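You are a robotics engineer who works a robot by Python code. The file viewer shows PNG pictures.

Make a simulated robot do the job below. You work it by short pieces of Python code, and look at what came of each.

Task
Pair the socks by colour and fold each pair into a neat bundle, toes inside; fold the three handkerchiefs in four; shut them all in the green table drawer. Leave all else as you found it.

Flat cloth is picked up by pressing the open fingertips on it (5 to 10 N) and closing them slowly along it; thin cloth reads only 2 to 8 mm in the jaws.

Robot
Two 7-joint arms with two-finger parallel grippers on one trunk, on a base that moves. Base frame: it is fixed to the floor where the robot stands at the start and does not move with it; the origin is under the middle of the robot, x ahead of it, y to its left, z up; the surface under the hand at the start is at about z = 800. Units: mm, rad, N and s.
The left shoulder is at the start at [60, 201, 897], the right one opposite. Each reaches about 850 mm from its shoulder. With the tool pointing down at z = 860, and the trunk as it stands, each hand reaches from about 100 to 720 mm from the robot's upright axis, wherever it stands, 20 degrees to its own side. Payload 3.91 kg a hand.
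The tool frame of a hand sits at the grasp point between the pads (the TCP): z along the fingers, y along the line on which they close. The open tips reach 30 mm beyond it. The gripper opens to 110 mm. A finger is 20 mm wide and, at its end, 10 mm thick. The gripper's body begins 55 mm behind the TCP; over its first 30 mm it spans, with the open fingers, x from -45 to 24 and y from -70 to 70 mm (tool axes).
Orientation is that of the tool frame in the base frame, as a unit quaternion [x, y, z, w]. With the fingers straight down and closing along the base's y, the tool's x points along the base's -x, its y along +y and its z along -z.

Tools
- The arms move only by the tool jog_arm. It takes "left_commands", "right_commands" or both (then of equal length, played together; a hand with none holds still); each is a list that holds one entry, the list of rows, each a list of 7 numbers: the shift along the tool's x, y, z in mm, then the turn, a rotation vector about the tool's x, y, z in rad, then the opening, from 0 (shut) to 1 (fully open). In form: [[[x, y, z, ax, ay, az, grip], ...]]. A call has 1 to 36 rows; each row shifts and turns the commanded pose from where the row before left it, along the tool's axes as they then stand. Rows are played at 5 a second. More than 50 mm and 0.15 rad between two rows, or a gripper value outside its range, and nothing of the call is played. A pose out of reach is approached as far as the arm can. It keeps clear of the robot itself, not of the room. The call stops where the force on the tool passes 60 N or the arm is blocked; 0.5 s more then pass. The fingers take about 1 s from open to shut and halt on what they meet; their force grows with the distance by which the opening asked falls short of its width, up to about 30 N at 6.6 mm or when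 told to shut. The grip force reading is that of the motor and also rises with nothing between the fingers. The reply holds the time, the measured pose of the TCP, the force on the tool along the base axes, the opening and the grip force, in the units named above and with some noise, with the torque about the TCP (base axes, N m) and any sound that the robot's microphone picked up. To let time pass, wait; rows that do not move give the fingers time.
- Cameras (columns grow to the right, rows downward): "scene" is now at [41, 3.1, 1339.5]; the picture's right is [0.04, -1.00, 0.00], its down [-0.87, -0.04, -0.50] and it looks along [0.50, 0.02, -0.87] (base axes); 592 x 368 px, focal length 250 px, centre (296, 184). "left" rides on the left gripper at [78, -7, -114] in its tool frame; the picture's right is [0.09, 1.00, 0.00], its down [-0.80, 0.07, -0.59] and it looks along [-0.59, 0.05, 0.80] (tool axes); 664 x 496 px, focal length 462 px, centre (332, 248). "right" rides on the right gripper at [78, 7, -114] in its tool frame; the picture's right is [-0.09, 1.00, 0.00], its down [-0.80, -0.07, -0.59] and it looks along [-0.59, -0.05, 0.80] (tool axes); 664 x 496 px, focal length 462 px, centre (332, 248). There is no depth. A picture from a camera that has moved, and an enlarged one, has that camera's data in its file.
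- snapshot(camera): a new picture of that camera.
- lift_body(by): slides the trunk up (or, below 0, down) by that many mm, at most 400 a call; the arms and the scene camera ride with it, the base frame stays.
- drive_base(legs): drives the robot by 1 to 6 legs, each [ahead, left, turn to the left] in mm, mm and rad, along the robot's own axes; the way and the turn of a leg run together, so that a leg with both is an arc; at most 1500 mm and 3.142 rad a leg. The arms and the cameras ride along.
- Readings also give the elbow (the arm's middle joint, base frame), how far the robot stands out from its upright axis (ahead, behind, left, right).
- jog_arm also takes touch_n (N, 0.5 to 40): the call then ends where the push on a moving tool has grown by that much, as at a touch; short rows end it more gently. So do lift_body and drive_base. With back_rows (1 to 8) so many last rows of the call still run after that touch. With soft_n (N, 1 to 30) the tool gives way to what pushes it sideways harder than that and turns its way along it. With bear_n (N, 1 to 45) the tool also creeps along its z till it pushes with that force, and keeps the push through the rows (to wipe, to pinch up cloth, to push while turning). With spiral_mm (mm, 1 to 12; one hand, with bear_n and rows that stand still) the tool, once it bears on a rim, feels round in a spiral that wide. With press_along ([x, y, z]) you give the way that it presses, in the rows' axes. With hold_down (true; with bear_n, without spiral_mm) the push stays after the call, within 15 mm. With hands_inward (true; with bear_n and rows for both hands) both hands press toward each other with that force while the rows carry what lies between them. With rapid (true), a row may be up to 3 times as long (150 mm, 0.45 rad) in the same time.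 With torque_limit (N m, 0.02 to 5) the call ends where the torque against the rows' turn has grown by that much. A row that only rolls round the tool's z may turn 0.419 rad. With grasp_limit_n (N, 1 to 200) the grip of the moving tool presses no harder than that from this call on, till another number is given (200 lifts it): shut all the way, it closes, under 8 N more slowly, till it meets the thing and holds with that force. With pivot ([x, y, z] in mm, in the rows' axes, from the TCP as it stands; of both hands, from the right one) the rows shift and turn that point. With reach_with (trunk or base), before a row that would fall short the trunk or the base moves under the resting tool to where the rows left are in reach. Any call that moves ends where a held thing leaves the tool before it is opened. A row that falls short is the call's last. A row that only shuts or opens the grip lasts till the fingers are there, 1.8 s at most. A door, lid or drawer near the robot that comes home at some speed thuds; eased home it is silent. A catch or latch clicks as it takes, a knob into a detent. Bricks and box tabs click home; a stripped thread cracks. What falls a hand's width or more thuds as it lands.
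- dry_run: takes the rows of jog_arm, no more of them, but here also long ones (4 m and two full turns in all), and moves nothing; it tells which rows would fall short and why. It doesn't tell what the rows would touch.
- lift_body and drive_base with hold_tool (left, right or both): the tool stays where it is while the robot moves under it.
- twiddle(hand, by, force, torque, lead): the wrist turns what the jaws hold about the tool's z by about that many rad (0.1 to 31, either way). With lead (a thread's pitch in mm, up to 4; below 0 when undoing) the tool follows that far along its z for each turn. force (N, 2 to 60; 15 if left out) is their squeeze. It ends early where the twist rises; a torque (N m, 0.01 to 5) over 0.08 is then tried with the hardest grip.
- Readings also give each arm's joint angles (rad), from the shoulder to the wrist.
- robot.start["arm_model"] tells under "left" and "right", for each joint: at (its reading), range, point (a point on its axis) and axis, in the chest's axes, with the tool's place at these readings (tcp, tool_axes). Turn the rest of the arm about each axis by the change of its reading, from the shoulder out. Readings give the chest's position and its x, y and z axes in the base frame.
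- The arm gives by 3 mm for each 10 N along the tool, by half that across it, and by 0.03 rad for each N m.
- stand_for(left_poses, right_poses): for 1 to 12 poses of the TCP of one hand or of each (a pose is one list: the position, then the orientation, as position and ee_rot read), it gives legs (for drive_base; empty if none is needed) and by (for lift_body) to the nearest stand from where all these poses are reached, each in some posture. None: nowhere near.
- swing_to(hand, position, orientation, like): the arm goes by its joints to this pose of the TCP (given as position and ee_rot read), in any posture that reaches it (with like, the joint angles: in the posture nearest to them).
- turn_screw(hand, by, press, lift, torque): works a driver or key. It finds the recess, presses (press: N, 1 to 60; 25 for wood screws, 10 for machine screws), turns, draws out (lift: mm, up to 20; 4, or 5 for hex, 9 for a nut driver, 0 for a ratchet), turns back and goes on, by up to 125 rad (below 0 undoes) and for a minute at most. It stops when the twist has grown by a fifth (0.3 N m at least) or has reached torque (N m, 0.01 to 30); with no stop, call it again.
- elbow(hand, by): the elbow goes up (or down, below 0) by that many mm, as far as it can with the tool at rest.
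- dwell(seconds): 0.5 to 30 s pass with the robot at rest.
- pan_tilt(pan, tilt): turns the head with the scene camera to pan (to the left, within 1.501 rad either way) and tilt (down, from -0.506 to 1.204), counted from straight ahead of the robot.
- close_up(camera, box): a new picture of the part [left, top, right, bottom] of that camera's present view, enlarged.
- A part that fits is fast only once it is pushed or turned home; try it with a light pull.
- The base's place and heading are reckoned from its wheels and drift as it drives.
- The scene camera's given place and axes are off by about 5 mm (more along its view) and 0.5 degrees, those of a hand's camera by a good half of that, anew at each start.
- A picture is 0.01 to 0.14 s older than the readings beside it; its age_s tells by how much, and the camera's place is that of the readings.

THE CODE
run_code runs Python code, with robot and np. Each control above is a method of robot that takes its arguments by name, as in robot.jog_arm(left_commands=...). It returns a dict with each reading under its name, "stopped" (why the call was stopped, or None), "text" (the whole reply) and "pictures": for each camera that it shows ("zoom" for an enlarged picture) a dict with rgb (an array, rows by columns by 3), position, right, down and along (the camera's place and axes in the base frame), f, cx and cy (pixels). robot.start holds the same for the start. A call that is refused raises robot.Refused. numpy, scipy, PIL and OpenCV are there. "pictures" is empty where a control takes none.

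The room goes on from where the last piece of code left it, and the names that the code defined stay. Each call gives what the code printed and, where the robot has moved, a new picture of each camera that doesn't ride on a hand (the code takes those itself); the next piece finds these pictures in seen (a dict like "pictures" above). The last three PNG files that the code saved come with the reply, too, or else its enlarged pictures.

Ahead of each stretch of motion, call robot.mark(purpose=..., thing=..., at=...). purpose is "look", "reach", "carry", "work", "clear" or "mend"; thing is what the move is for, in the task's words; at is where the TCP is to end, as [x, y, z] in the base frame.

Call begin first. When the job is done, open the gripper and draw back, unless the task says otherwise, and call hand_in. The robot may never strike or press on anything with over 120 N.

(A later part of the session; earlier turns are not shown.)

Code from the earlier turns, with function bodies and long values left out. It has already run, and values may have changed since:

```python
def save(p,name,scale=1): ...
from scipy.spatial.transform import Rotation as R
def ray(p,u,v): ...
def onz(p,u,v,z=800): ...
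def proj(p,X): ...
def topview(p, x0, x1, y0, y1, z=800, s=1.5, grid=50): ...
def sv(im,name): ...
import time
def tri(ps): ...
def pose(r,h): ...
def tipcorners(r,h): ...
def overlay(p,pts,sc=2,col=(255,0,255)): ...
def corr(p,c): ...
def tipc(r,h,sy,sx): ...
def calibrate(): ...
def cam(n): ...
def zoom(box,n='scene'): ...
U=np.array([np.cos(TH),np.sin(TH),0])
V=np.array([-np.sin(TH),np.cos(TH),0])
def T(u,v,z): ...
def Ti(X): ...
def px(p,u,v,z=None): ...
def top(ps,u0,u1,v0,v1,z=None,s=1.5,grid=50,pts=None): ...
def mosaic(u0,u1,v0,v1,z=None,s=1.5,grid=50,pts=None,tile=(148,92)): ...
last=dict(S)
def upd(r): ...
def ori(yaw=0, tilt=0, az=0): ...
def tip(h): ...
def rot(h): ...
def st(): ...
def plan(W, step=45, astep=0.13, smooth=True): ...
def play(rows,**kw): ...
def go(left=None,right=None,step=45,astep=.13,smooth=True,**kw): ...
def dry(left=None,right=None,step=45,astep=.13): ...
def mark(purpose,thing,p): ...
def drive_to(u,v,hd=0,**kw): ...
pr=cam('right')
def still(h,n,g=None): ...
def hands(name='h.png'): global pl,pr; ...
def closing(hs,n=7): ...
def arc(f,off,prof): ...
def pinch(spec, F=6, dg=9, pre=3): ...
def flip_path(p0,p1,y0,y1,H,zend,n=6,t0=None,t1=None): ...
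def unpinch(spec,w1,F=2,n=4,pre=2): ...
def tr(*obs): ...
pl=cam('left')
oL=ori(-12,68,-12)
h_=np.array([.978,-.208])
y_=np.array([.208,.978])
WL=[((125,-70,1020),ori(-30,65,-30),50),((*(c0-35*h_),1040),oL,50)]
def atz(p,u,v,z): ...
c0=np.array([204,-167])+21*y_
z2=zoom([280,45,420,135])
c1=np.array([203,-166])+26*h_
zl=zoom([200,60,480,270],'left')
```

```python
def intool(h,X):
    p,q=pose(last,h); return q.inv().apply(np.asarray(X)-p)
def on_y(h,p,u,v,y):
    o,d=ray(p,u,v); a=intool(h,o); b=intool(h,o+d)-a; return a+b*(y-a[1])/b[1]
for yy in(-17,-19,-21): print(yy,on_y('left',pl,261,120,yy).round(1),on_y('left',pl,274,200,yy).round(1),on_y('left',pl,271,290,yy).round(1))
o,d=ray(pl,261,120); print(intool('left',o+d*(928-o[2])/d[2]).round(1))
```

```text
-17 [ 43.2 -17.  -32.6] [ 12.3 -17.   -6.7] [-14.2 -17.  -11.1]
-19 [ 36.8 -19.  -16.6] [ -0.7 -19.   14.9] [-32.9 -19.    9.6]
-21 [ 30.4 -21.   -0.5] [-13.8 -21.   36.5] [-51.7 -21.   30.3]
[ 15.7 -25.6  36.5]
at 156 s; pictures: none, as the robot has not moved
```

```python
t=tip('left'); t2=t+[*(-8*y_-3*h_),-9]
mark('work','orange handkerchief',t2)
go(left=[(t+[*(-3*h_),-9],None,30,1),(t2,None,0,3),(None,None,0,1)]); st(); hands()
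print(np.linalg.norm(tip('left')-tip('right')))
```

```text
left tip [ 228.3 -159.3  935.9] z [ 0.91 -0.19 -0.37] w 1.8 gf 29.8 F [-1.2  0.1 -0.6] elb [-131.   -2. 1277.] q [-1.36  0.81 -0.54  2.09  1.   -0.66 -0.43]
right tip [ 215.  -171.6 1207.6] z [ 0.42  0.04 -0.91] w 1.6 gf 29.8 F [ 0.4 -0.3 -0.5] elb [-116. -348. 1296.] q [-0.39  0.22  0.35  1.17 -0.58  1.61 -1.  ]
t 156.9 stopped None out [480.0, 290.0, 290.0, 370.0] base [-244.  -61.    0.] chest z 976.1
272.28550413137066
at 157 s; pictures: scene, h.png
```

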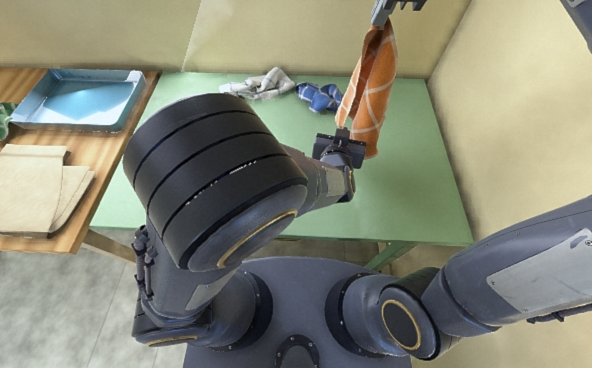

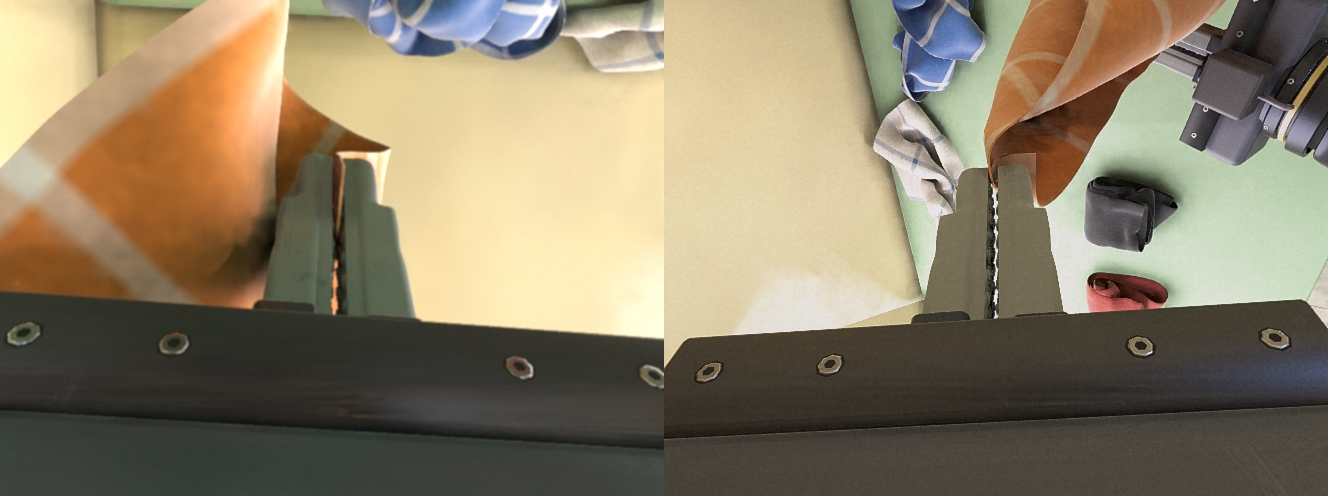

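```python
WL=[((200,-85,985),ori(-40,50,-15),None),((160,-35,1065),ori(-70,28,-5),None),((120,-22,1125),ori(-90,15,0),None)]
WR=[((190,-220,1192),ori(90,22,3),None),((155,-262,1155),ori(90,18,0),None),((120,-272,1125),ori(90,15,0),None)]
dry(left=WL,right=WR)
mark('work','orange handkerchief',(120,-22,1125))
go(left=WL,right=WR,step=30,astep=.11); st(); time.sleep(1.5); hands()
z=zoom([230,0,520,200]); save(z,'z1.png',2)
```

```text
15 rows: left hand would fall short: row 13, 14, 15 (row 13: joint 6, 7 at its end (1 is at the shoulder); short by 11.0 mm and 0.07 rad; another posture of the arm reaches the last pose; with reach_with the robot looks for a place from which the rows are in reach)
left tip [ 147.8  -29.3 1084.4] z [ 0.4  -0.03 -0.92] w 1.8 gf 29.3 F [-0.2 -0.2 -0.3] elb [  81.  254. 1158.] q [ 0.16  0.91  1.83  1.69  1.84 -2.01 -3.  ]
right tip [ 138.8 -267.4 1140.6] z [ 0.28  0.   -0.96] w 1.6 gf 30.0 F [ 0.7  0.  -0.5] elb [-210. -381. 1291.] q [-0.21 -0.08  0.23  1.55 -0.41  1.54 -1.2 ]
t 162.0 stopped None out [410.0, 290.0, 380.0, 400.0] base [-244.  -61.    0.] chest z 976.4
at 163 s; pictures: scene, h.png, z1.png
```

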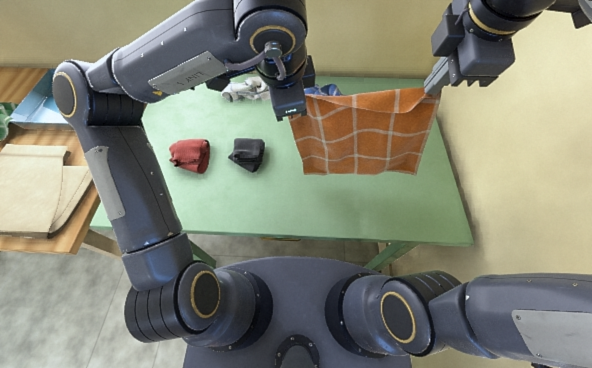

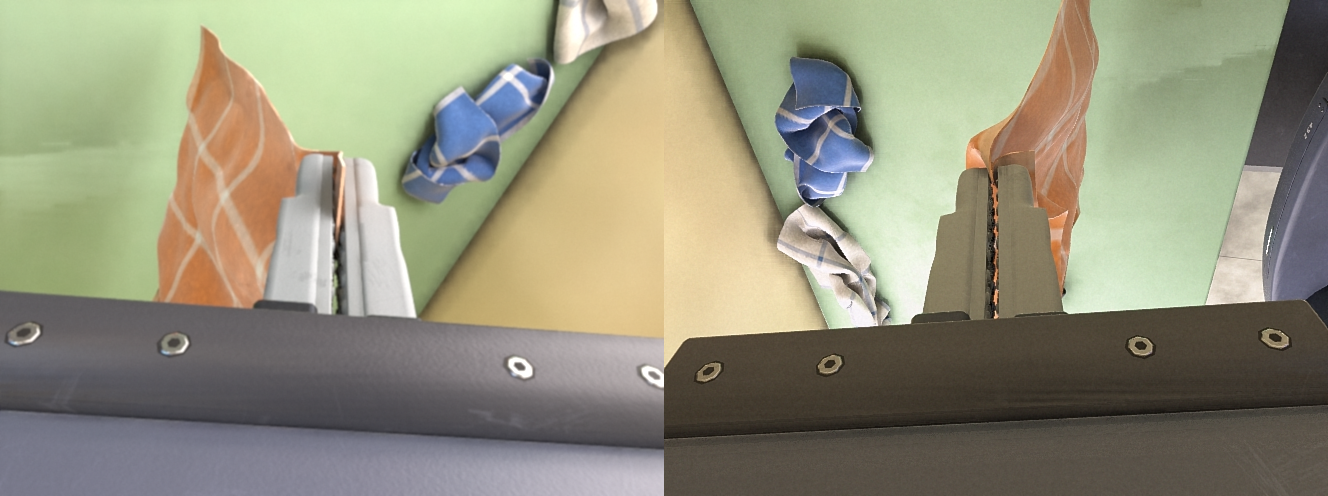

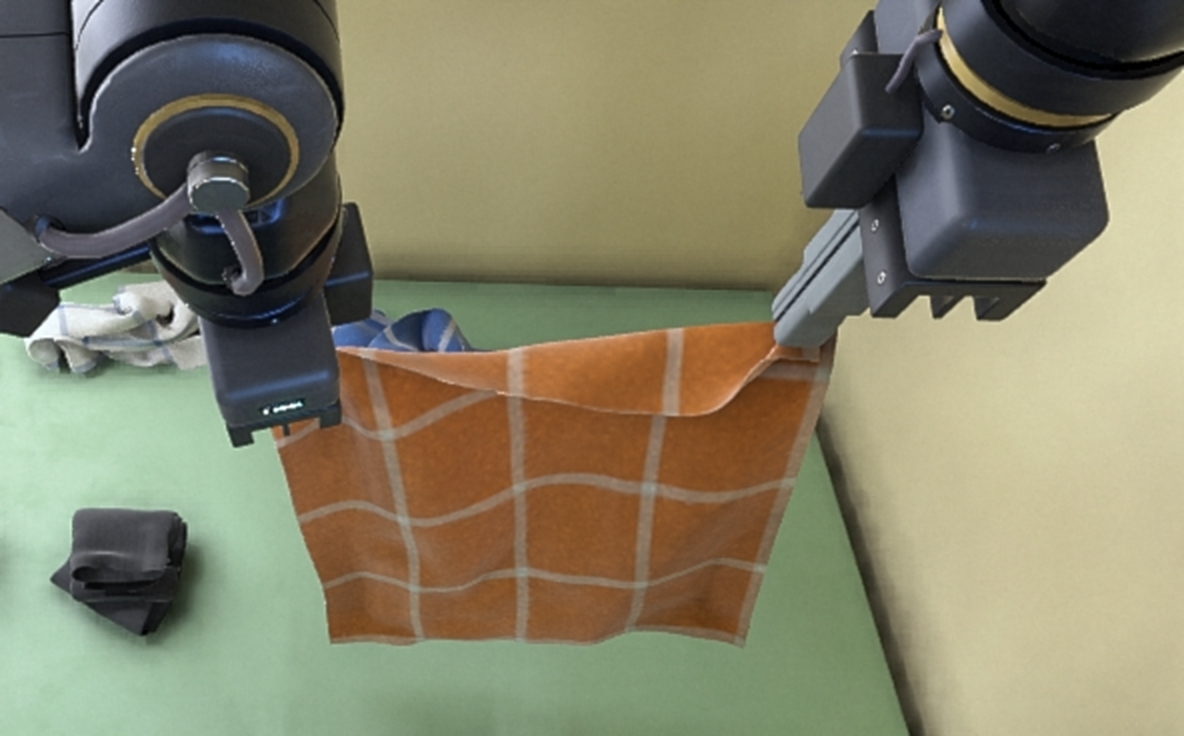

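```python
AM=robot.start['arm_model']
def fk(h,q):
    m=AM[h]; Rm=np.eye(3); t=np.zeros(3); pts=[]
    for i in range(7):
        a=np.array(m['axis'][i]); a=a/np.linalg.norm(a); p=np.array(m['point'][i]); pts.append(Rm@p+t)
        Ri=R.from_rotvec(a*(q[i]-m['at'][i])).as_matrix(); t=t+Rm@(p-Ri@p); Rm=Rm@Ri
    C=np.array(last['chest axes']).T; c=np.array(last['chest position'])
    return C@(Rm@np.array(m['tcp'])+t)+c, R.from_matrix(C@Rm@np.array(m['tool_axes']).T), np.array([C@p+c for p in pts])
p,q,pts=fk('left',last['left_joint angles']); print(p-last['left_position'],(q.inv()*rot('left')).magnitude())
def yawof(h):
    q=rot(h); z_=q.apply([0,0,1]); s=R.align_vectors([[0,0,-1]],[z_])[0]; y=(s*q).apply([0,1,0]); return np.degrees(np.arctan2(-y@U,y@V))
print(yawof('left'),yawof('right'))
def ok(left=None,right=None,step=45,astep=.13):
    import io,contextlib
    f=io.StringIO()
    with contextlib.redirect_stdout(f): r=dry(left,right,step,astep)
    good='every row is in reach' in r['text']
    if not good: print(r['text'][:330])
    return good
for yaw,tl,az in[(-75,20,-30),(-60,15,0),(-60,25,-45),(-45,15,0),(-45,0,0),(-30,10,0),(-70,30,-60)]:
    o=ori(yaw,tl,az)
    print(yaw,tl,az,ok(left=[((110,-18,1110),o,None),((70,-18,1090),None,None),((300,-18,830),None,None),((165,-18,940),None,None),((40,-18,805),None,None)]))
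```

```text
[-2.02014766 -0.14092655  0.47380423] 0.0005890250475069259
-76.20744176060136 89.78907927607159
left hand would fall short: row 9, 10, 11, 12 (row 9: joint 7 at its end (1 is at the shoulder); short by 35.0 mm and 0.017 rad; another posture of the arm reaches the last pose; with reach_with the robot looks for a place from which the rows are in reach)
-75 20 -30 False
-60 15 0 True
left hand would fall short: row 15 (row 15: joint 7 at its end (1 is at the shoulder); short by 9.0 mm and 0.017 rad; another posture of the arm reaches the last pose; with reach_with the robot looks for a place from which the rows are in reach)
-60 25 -45 False
-45 15 0 True
-45 0 0 True
-30 10 0 True
left hand would fall short: row 11, 12, 13, 14, 15, 25, 26 (row 11: joint 7 at its end (1 is at the shoulder); short by 38.0 mm and 0.0 rad; another posture of the arm reaches the last pose; with reach_with the robot looks for a place from which the rows are in reach)
-70 30 -60 False
at 163 s; pictures: scene
```

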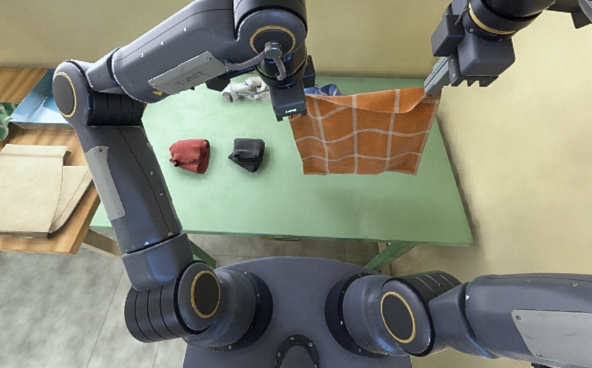

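```python
oL=ori(-55,13,0); oR=ori(90,13,0)
WL=[((110,-22,1100),oL,None),((62,-17,1100),None,None)]; WR=[((105,-272,1115),oR,None),((62,-274,1100),None,None)]
if ok(left=WL+[((80,-17,1050),None,None),((320,-17,830),None,None),((185,-17,940),None,None),((70,-17,805),None,None)],right=WR+[((80,-274,1050),None,None),((320,-274,830),None,None),((185,-274,940),None,None),((70,-274,805),None,None)]):
    go(left=WL,right=WR,step=25); st(); time.sleep(1); hands()
    z=zoom([250,30,560,235]); save(z,'z1.png',2)
```

```text
left tip [  60.5  -17.7 1099.4] z [ 0.23 -0.01 -0.97] w 1.8 gf 30.0 F [-0.3 -2.8 -1. ] elb [  -7.  280. 1231.] q [ 0.24  0.56  1.72  1.7   2.33 -1.86 -2.66]
right tip [  61.3 -273.2 1099.9] z [ 0.23  0.   -0.97] w 1.6 gf 30.1 F [0.8 2.5 0.4] elb [-278. -391. 1274.] q [-0.22 -0.29  0.22  1.82 -0.35  1.53 -1.18]
t 165.1 stopped None out [340.0, 290.0, 400.0, 400.0] base [-244.  -61.    0.] chest z 976.1
at 167 s; pictures: scene, h.png, z1.png
```

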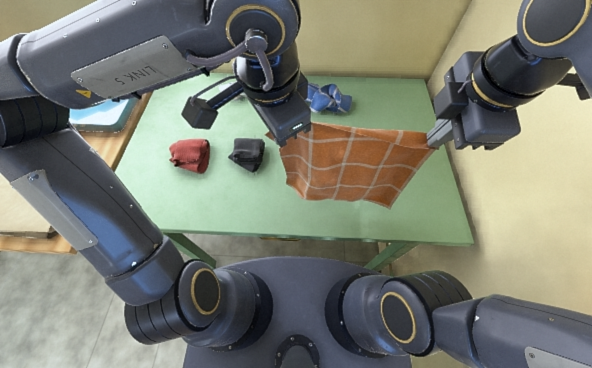

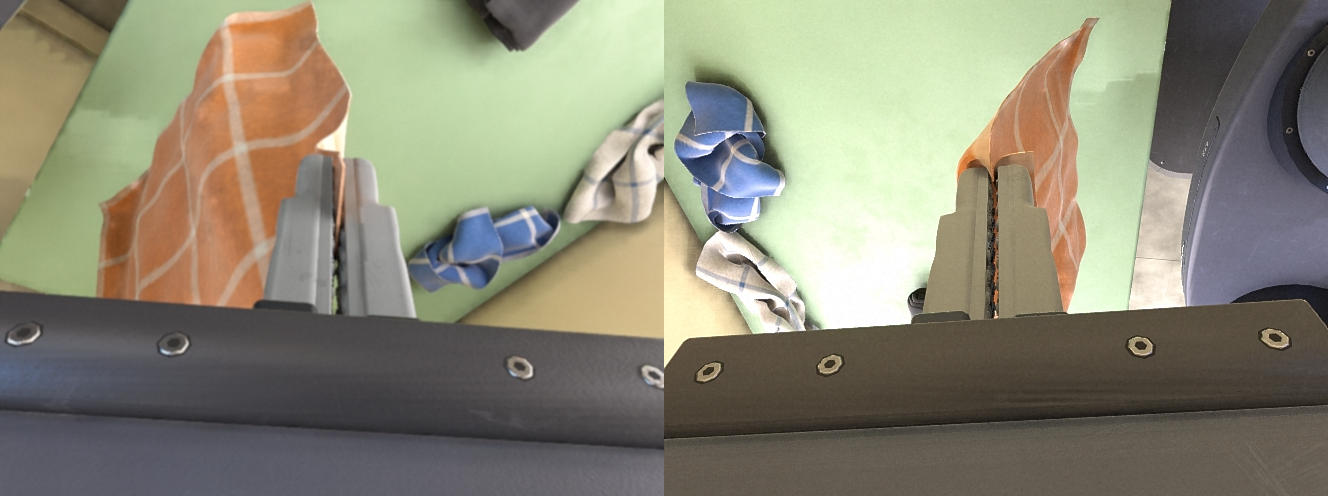

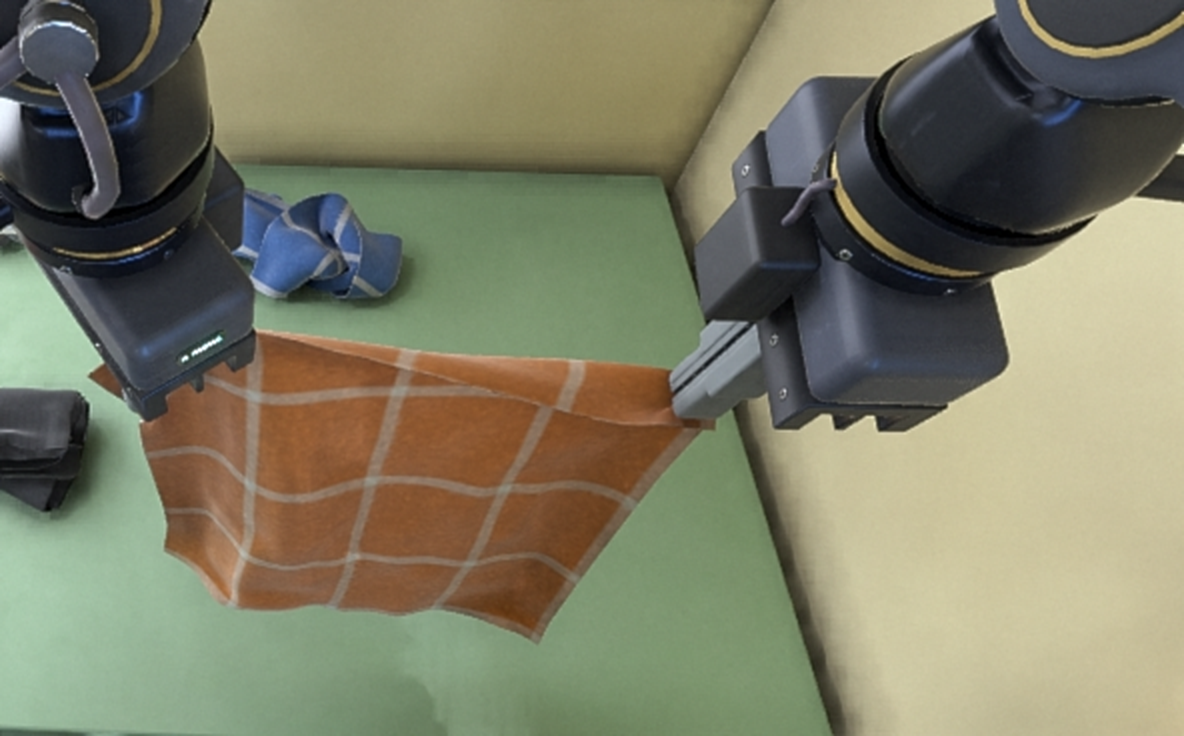

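```python
vL,vR=-19,-271
def both(pts,yl=-55,yr=90):
    return dict(left=[((u,vL,z),ori(yl,t,0),None) for u,z,t in pts],right=[((u,vR,z),ori(yr,t,0),None) for u,z,t in pts])
P1=[(220,1100,20),(368,1085,27)]; P2=[(345,1055,25),(290,1005,20),(200,925,12),(140,880,6)]; P3=[(200,925,6),(270,890,4),(318,815,0)]
if ok(**both(P1+P2+P3)):
    mark('carry','orange handkerchief',(140,vL,880))
    go(**both(P1),step=32); time.sleep(1)
    go(**both(P2),step=22); st(); hands()
    sv(mosaic(0,450,-400,100,s=2,z=802),'top.png')
```

```text
left hand would fall short: row 5, 6, 7, 8 (row 5: joint 6, 7 at its end (1 is at the shoulder); short by 9.0 mm and 0.017 rad; another posture of the arm reaches the last pose; with reach_with the robot looks for a place from which the rows are in reach)
at 168 s; pictures: scene
```

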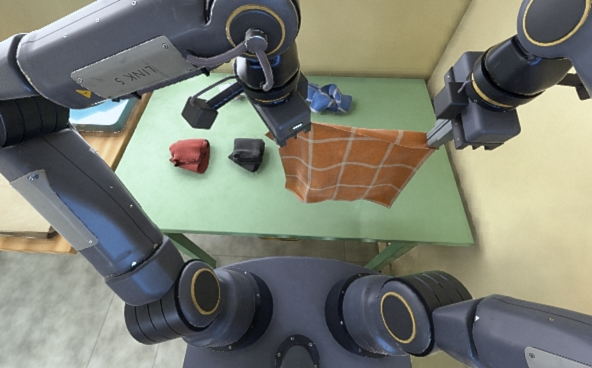

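```python
def both2(pts,yr=90):
    return dict(left=[((u,vL,z),ori(y,t,a),None) for u,z,t,y,a in pts],right=[((u,vR,z),ori(yr,t,0),None) for u,z,t,y,a in pts])
for y,a,t in[(-45,0,27),(-45,-25,32),(-35,0,27),(-35,-20,32),(-25,-10,30)]:
    P1=[(220,1095,t-4,y,a),(368,1080,t,y,a)]; P2=[(345,1055,t,y,a),(290,1005,t-5,y,a),(200,925,14,y,a),(140,880,6,-50,0)]; P3=[(200,925,6,-50,0),(270,890,4,-50,0),(318,815,0,-50,0)]
    print(y,a,t,ok(**both2(P1+P2+P3)))
```

```text
left hand would fall short: row 7, 8 (row 7: joint 7 at its end (1 is at the shoulder); short by 20.0 mm and 0.017 rad; another posture of the arm reaches the last pose; with reach_with the robot looks for a place from which the rows are in reach)
-45 0 27 False
left hand would fall short: row 8 (row 8: joint 7 at its end (1 is at the shoulder); short by 17.0 mm and 0.017 rad; another posture of the arm reaches the last pose; with reach_with the robot looks for a place from which the rows are in reach)
-45 -25 32 False
left hand would fall short: row 24 (row 24: joint 7 at its end (1 is at the shoulder); short by 26.0 mm and 0.017 rad; another posture of the arm reaches the last pose; with reach_with the robot looks for a place from which the rows are in reach)
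-35 0 27 False
left hand would fall short: row 24 (row 24: joint 7 at its end (1 is at the shoulder); short by 26.0 mm and 0.017 rad; another posture of the arm reaches the last pose; with reach_with the robot looks for a place from which the rows are in reach)
-35 -20 32 False
left hand would fall short: row 26 (row 26: joint 7 at its end (1 is at the shoulder); short by 26.0 mm and 0.017 rad; another posture of the arm reaches the last pose; with reach_with the robot looks for a place from which the rows are in reach)
-25 -10 30 False
at 168 s; pictures: scene
```

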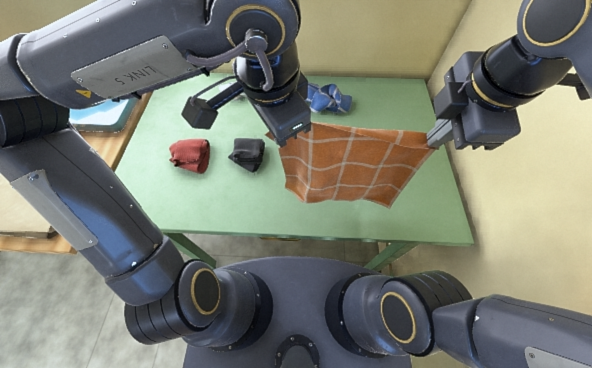

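```python
P1=[(220,1095,22,-42,0),(368,1082,27,-35,0)]; P2=[(345,1055,26,-36,0),(290,1005,21,-42,0),(200,925,14,-50,0),(140,880,10,-52,0)]; P3=[(200,925,10,-50,0),(270,890,10,-45,0),(320,815,10,-42,0)]
if ok(**both2(P1+P2+P3)):
    mark('carry','orange handkerchief',(140,vL,880))
    go(**both2(P1),step=32); time.sleep(1)
    go(**both2(P2),step=22); st(); hands()
    sv(mosaic(0,450,-400,100,s=2,z=802),'top.png')
```

```text
left tip [140.9 -19.3 878.3] z [ 0.17  0.   -0.99] w 1.8 gf 30.1 F [-0.3 -1.6 -0.7] elb [  76.  290. 1136.] q [ 0.32  0.93  1.34  2.    1.9  -1.48 -2.53]
right tip [ 141.6 -273.3  878.5] z [ 0.18 -0.   -0.98] w 1.6 gf 29.9 F [0.3 1.3 0.1] elb [-136. -372. 1292.] q [-0.06  0.14  0.08  2.15 -0.55  0.78 -1.09]
t 175.5 stopped None out [430.0, 290.0, 420.0, 380.0] base [-244.  -61.    0.] chest z 976.2
at 176 s; pictures: scene, h.png, top.png
```

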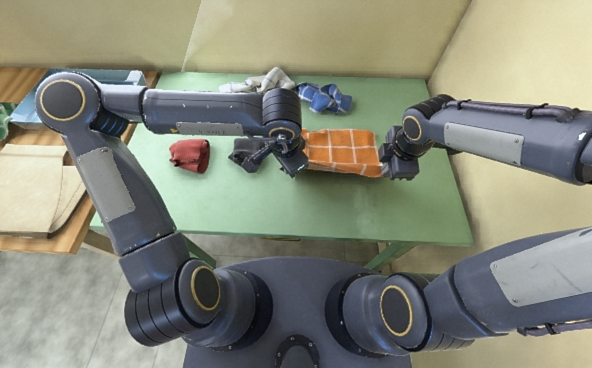

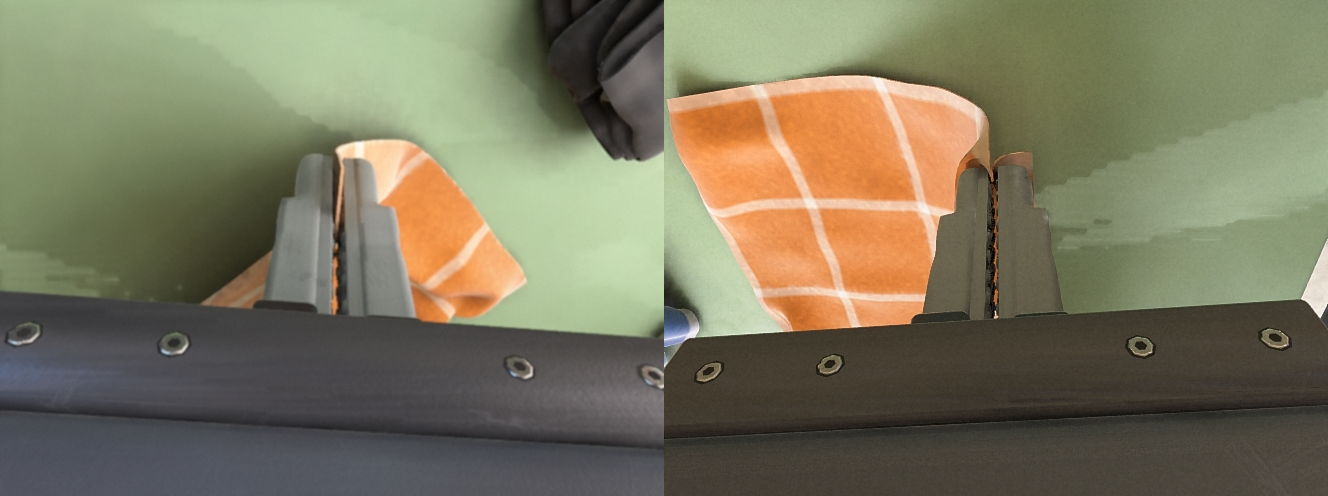

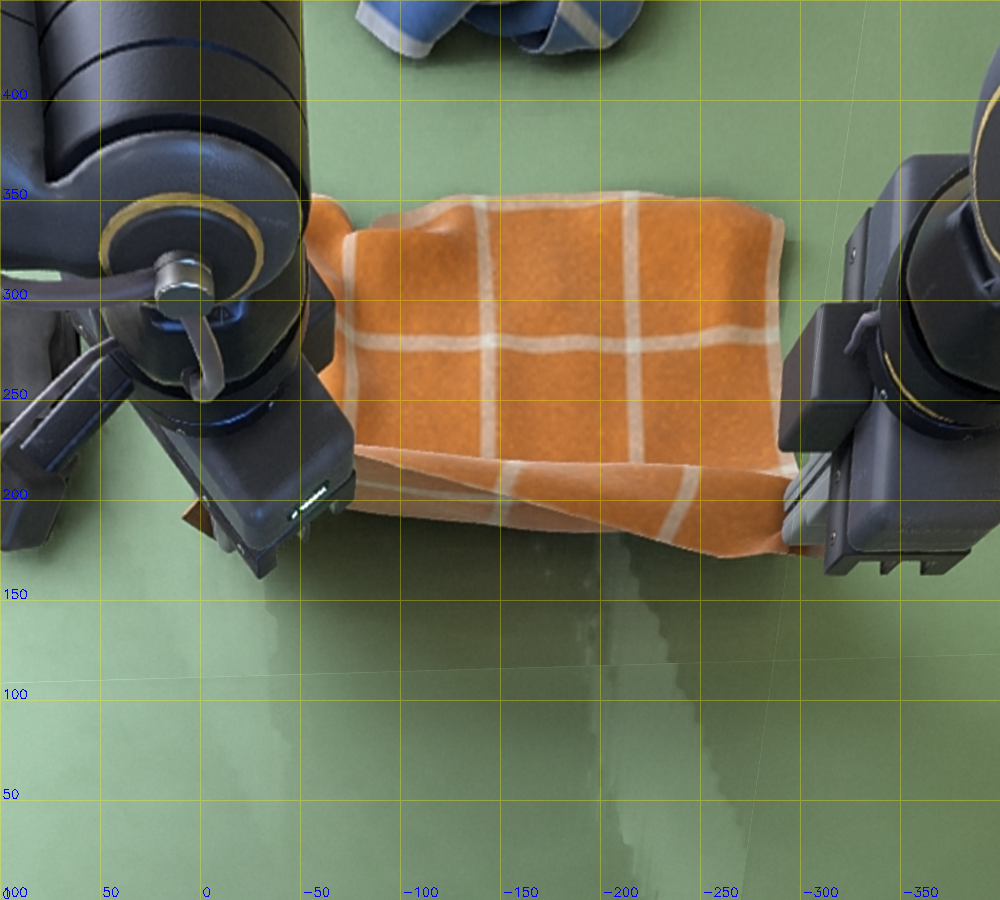

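```python
zl=zoom([330,110,620,330],'left'); save(zl,'z1.png',1.5)
sv(top([pl],150,420,-150,80,z=802,s=3),'z2.png'); sv(top([pr],150,420,-350,-50,z=802,s=3),'z3.png')
print(px(pl,526,281,801).round(),px(pl,488,226,801).round(),px(pr,668-664,99,803).round())
```

```text
[355. -29. 801.] [286. -17. 801.] [ 339. -286.  803.]
at 176 s; pictures: z1.png, z2.png, z3.png
```

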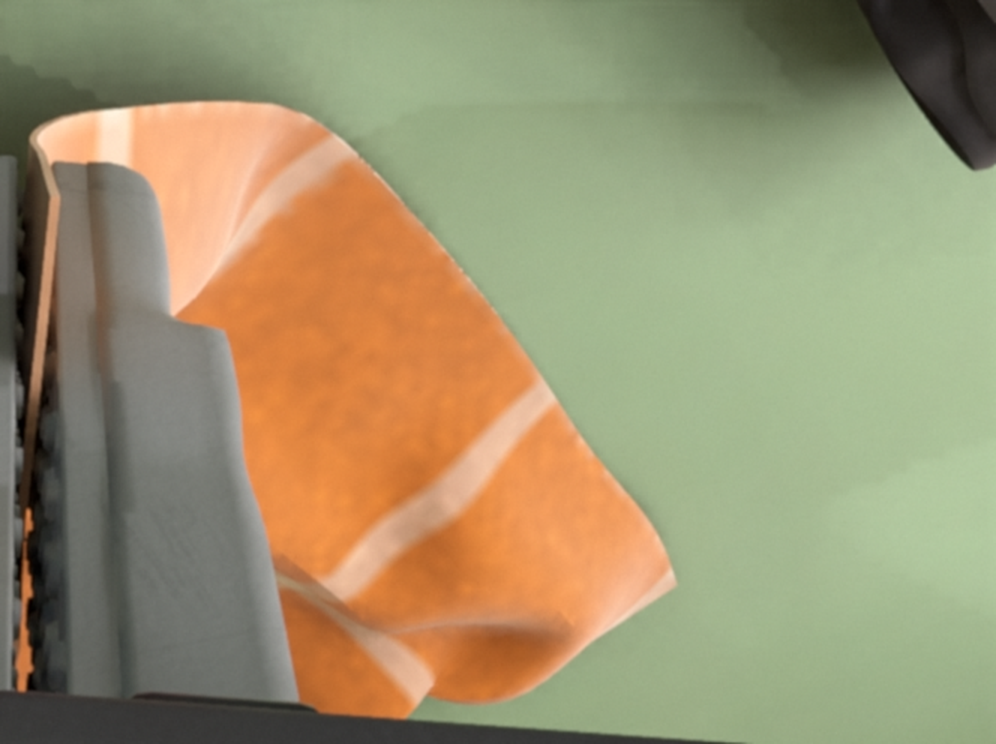

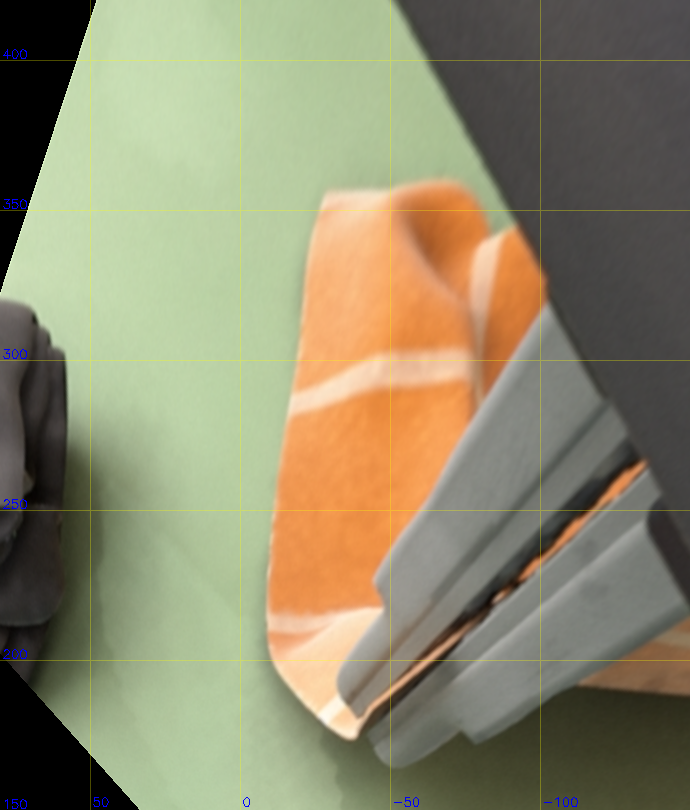

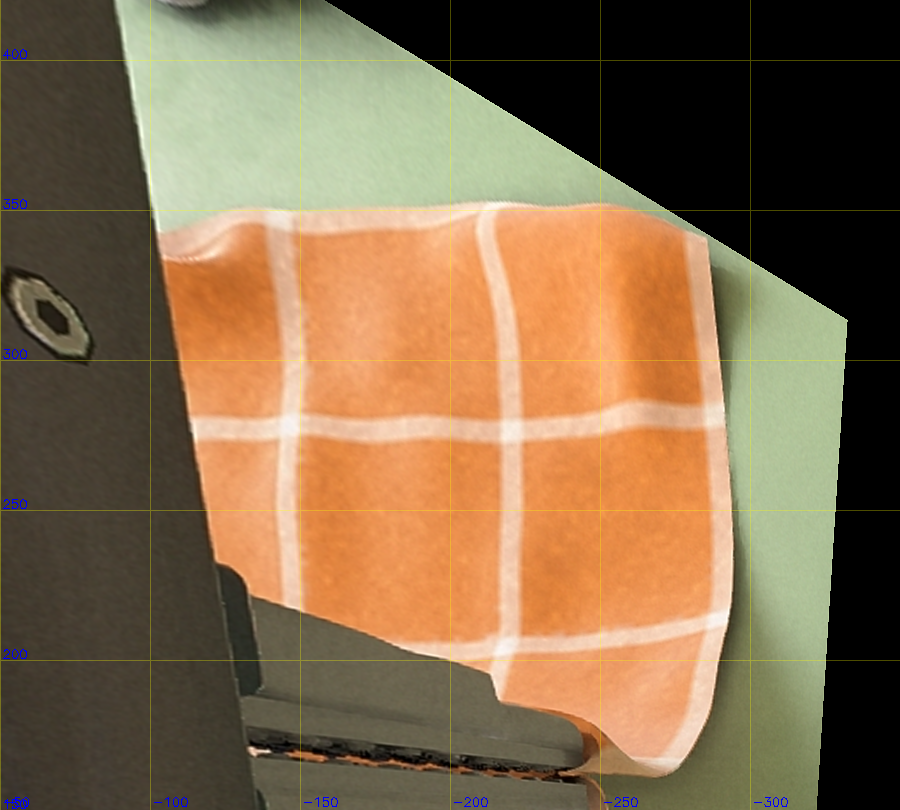

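```python
def hold(u,dv,z,t,y,a=0,yr=90): return ((u,vL+dv,z),ori(y,t,a),None),((u,vR+dv,z),ori(yr,t,0),None)
def seq(*ps):
    w=[hold(*p) for p in ps]; return dict(left=[a for a,b in w],right=[b for a,b in w])
W=seq((90,0,835,8,-55),(60,-12,822,6,-58),(35,-35,820,6,-58))
if ok(**W):
    go(**W,step=16); st(); hands()
    sv(mosaic(-20,420,-400,100,s=2,z=802),'top.png')
```

```text
left tip [ 35.1 -54.  820. ] z [ 0.1  -0.   -0.99] w 1.8 gf 29.4 F [ 0.1 -0.7 -0.4] elb [ 107.  235. 1124.] q [ 0.13  1.04  1.25  2.24  1.87 -1.38 -2.23]
right tip [  34.3 -306.7  820.7] z [ 0.1  -0.   -0.99] w 1.6 gf 30.0 F [ 0.4  1.  -0.2] elb [-180. -376. 1294.] q [ 0.05  0.01 -0.03  2.48 -0.62  0.6  -1.16]
t 178.5 stopped None out [430.0, 290.0, 360.0, 380.0] base [-244.  -61.    0.] chest z 976.2
at 178 s; pictures: scene, h.png, top.png
```

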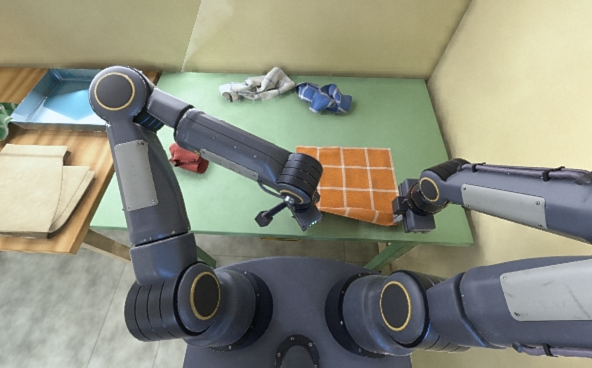

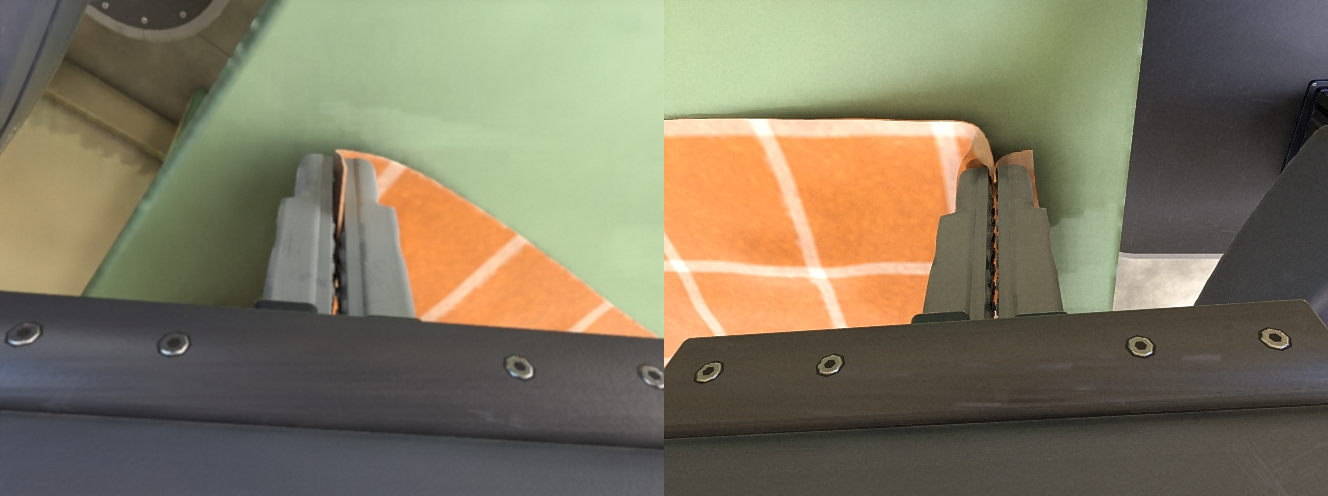

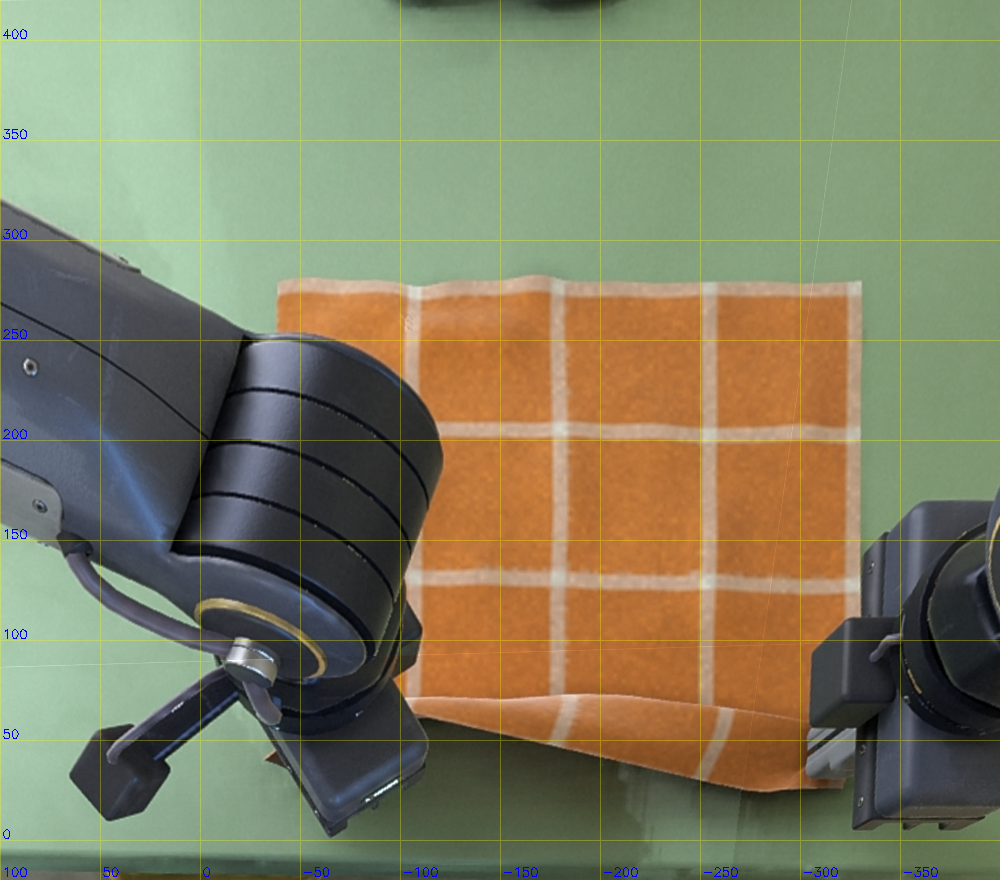

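```python
vL,vR=-55,-307
def fold1(u0,uL,uR,H,yl=(-58,-45),yr=(90,90),tl=(6,4),zend=812):
    prof=[(.14,.48),(.31,.86),(.47,1),(.69,.83),(.89,.46),(1,0)]
    L=[];Rr=[]
    for f,h in prof:
        zz=zend+(H-(zend-800))*h
        L.append(((u0+(uL-u0)*f,vL,zz),ori(yl[0]+(yl[1]-yl[0])*f,tl[0]+(tl[1]-tl[0])*f,0),None))
        Rr.append(((u0+(uR-u0)*f,vR,zz),ori(yr[0]+(yr[1]-yr[0])*f,tl[0]+(tl[1]-tl[0])*f,0),None))
    return dict(left=L,right=Rr)
W=fold1(35,250,242,106,yl=(-58,-52))
if ok(**W):
    mark('work','orange handkerchief',(250,vL,812))
    go(**W,step=20); st(); hands()
    sv(mosaic(50,350,-400,50,s=2.4,z=804),'top.png')
```

```text
left tip [250.4 -55.3 813.3] z [ 0.08 -0.   -1.  ] w 1.8 gf 29.9 F [-0.2 -0.9 -0.1] elb [ 128.  240. 1071.] q [ 0.19  1.2   1.13  1.56  1.78 -1.47 -2.81]
right tip [ 243.2 -307.   811.6] z [ 0.07 -0.   -1.  ] w 1.6 gf 30.3 F [0.3 1.  0.2] elb [  -9. -366. 1247.] q [ 0.04  0.54 -0.    1.76 -0.49  0.8  -1.3 ]
t 182.3 stopped None out [540.0, 290.0, 360.0, 370.0] base [-244.  -61.    0.] chest z 976.9
at 182 s; pictures: scene, h.png, top.png
```

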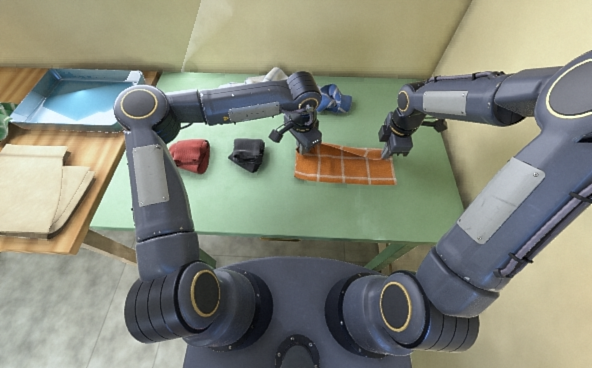

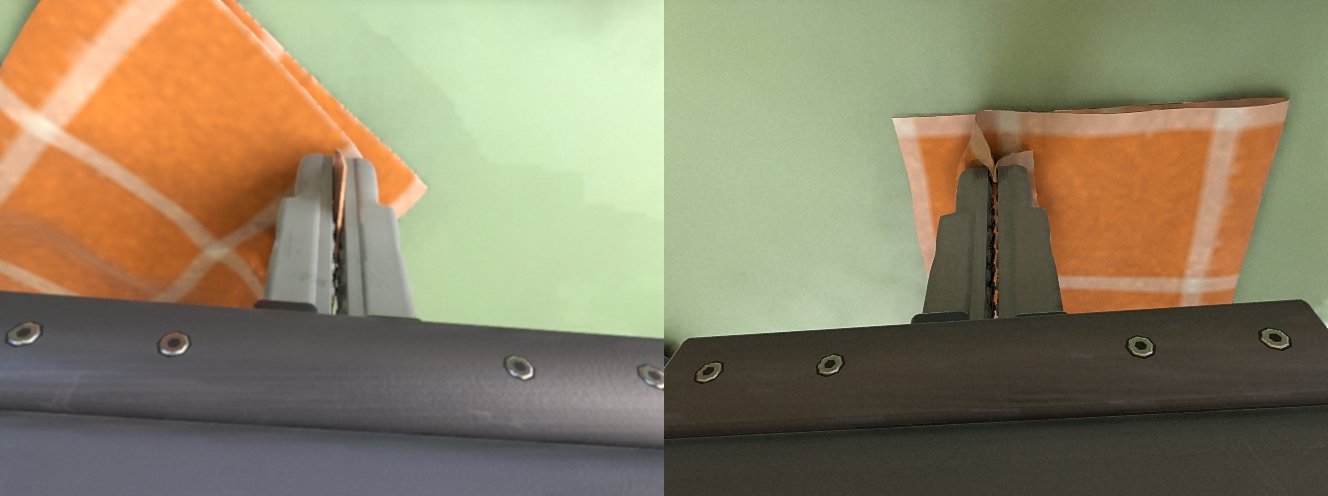

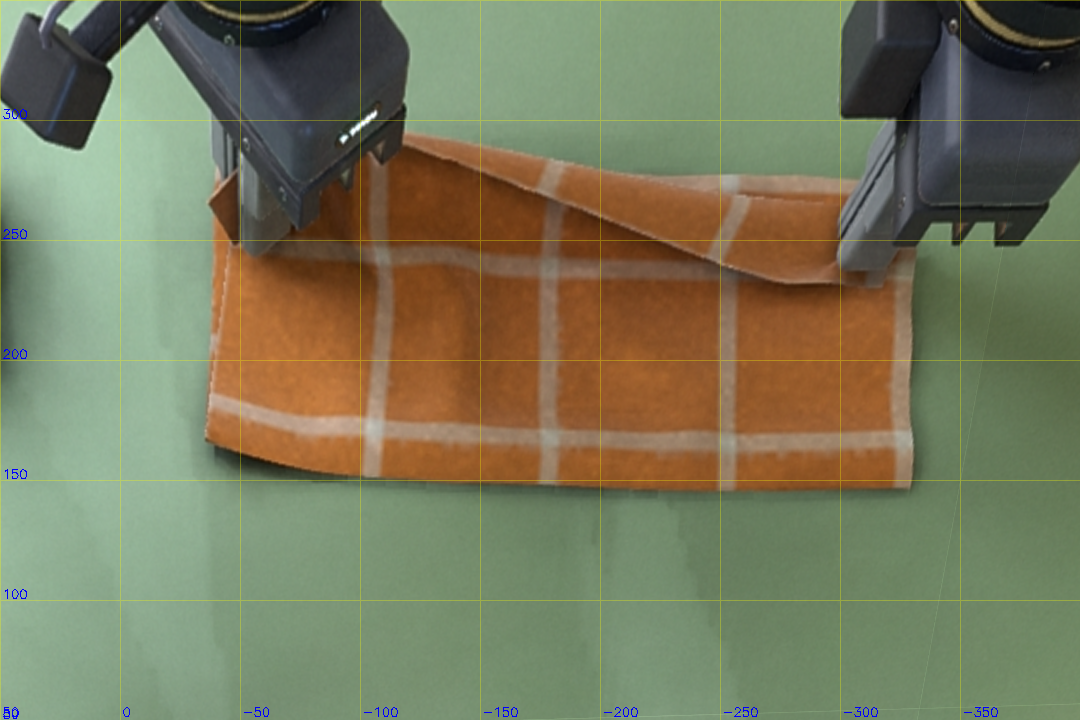

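```python
mark('mend','orange handkerchief',(213,vL,812))
W=dict(left=[((205,vL,850),None,None),((165,vL,868),None,None),((192,vL,846),None,None),((212,vL,813),None,None)],
       right=[((203,vR,848),None,None),((165,vR,866),None,None),((193,vR,844),None,None),((214,vR,812),None,None)])
if ok(**W):
    go(**W,step=18); st(); hands()
    sv(mosaic(50,350,-400,50,s=2.4,z=804),'top.png')
```

```text
left tip [212.  -55.2 812.7] z [ 0.08  0.   -1.  ] w 1.8 gf 29.9 F [-0.2 -0.8 -0.3] elb [ 122.  247. 1080.] q [ 0.21  1.17  1.14  1.7   1.79 -1.45 -2.7 ]
right tip [ 212.8 -306.8  811.5] z [ 0.07 -0.   -1.  ] w 1.6 gf 30.5 F [0.2 0.7 0. ] elb [ -28. -370. 1256.] q [ 0.04  0.48 -0.01  1.87 -0.5   0.77 -1.28]
t 185.3 stopped None out [510.0, 290.0, 370.0, 380.0] base [-244.  -61.    0.] chest z 976.3
at 185 s; pictures: scene, h.png, top.png
```

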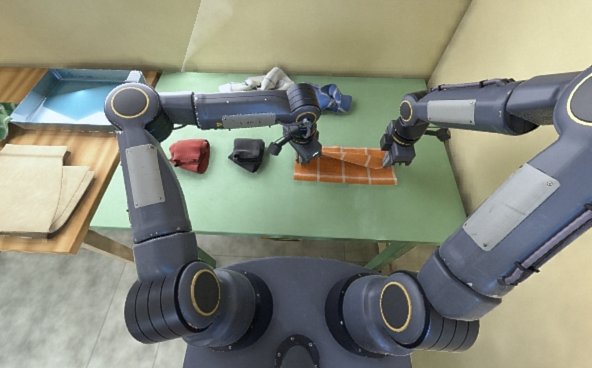

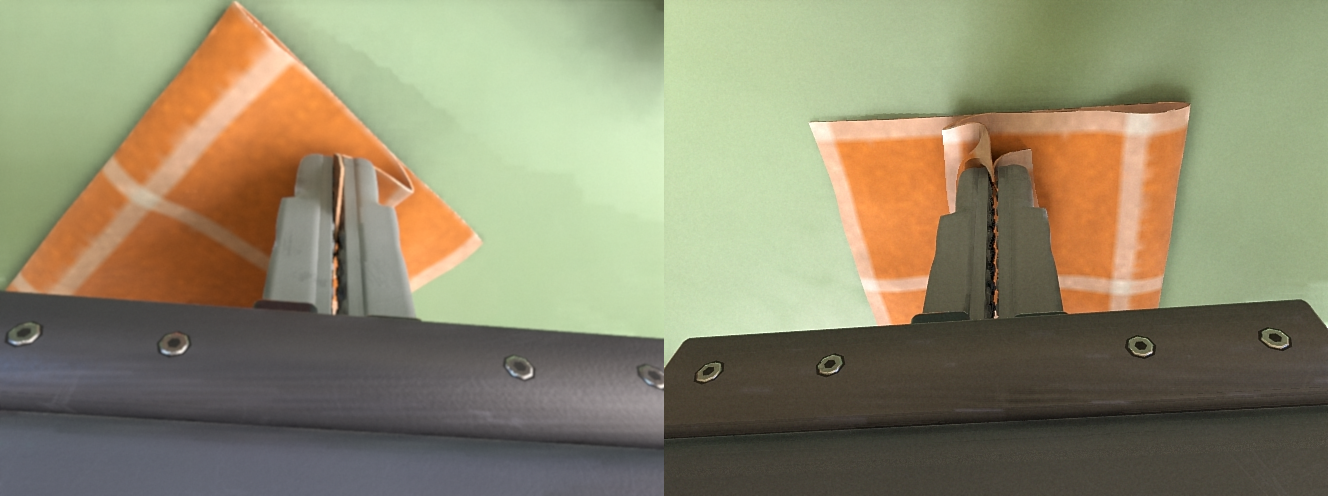

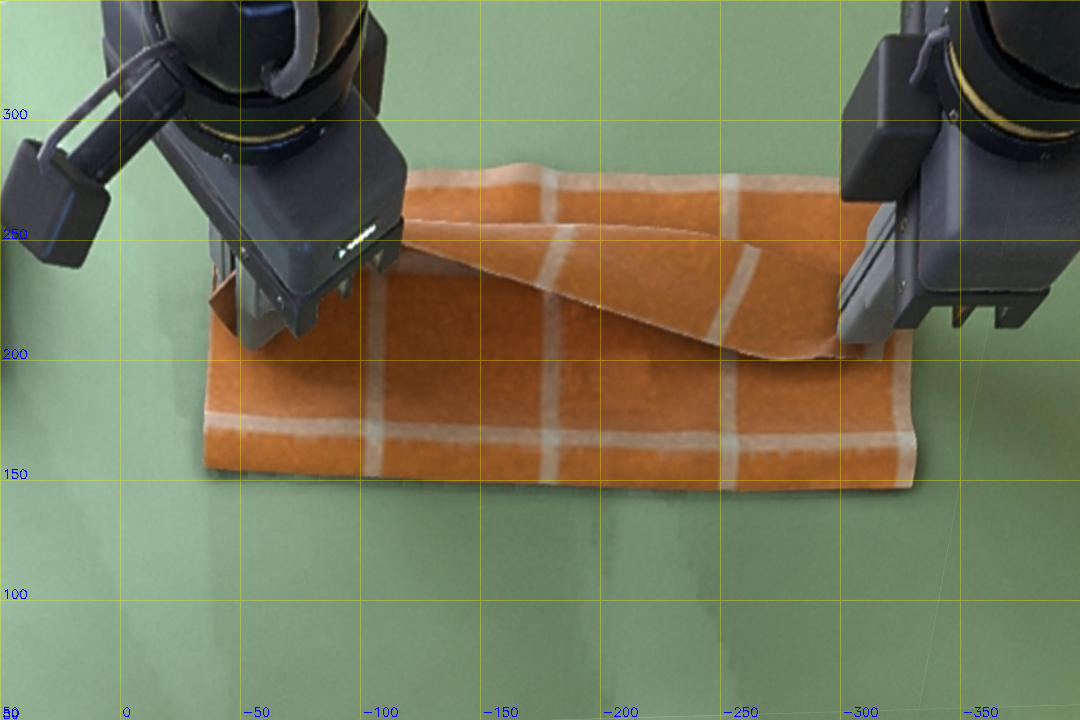

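```python
def uz(pts,dL=0):
    return dict(left=[((u+dL,vL,z),None,None) for u,z in pts],right=[((u,vR,z),None,None) for u,z in pts])
W=uz([(200,865),(150,908),(100,888),(70,856)])
W2=uz([(100,876),(135,888),(172,870)])
if ok(left=W['left']+W2['left'],right=W['right']+W2['right']):
    go(**W,step=22); hands('h0.png')
    go(**W2,step=18); st(); hands()
    sv(mosaic(50,350,-400,50,s=2.4,z=804),'top.png')
```

```text
left tip [172.5 -55.3 869.9] z [ 0.08  0.   -1.  ] w 1.8 gf 29.9 F [-0.2 -0.6 -0.4] elb [ 106.  253. 1114.] q [ 0.2   1.05  1.26  1.78  1.92 -1.53 -2.63]
right tip [ 172.9 -306.4  870.3] z [ 0.07 -0.   -1.  ] w 1.6 gf 30.4 F [ 0.2  0.4 -0.1] elb [ -93. -374. 1282.] q [ 0.02  0.27  0.03  1.95 -0.46  0.9  -1.29]
t 190.0 stopped None out [470.0, 290.0, 370.0, 380.0] base [-244.  -61.    0.] chest z 976.1
at 190 s; pictures: scene, h0.png, h.png, top.png
```

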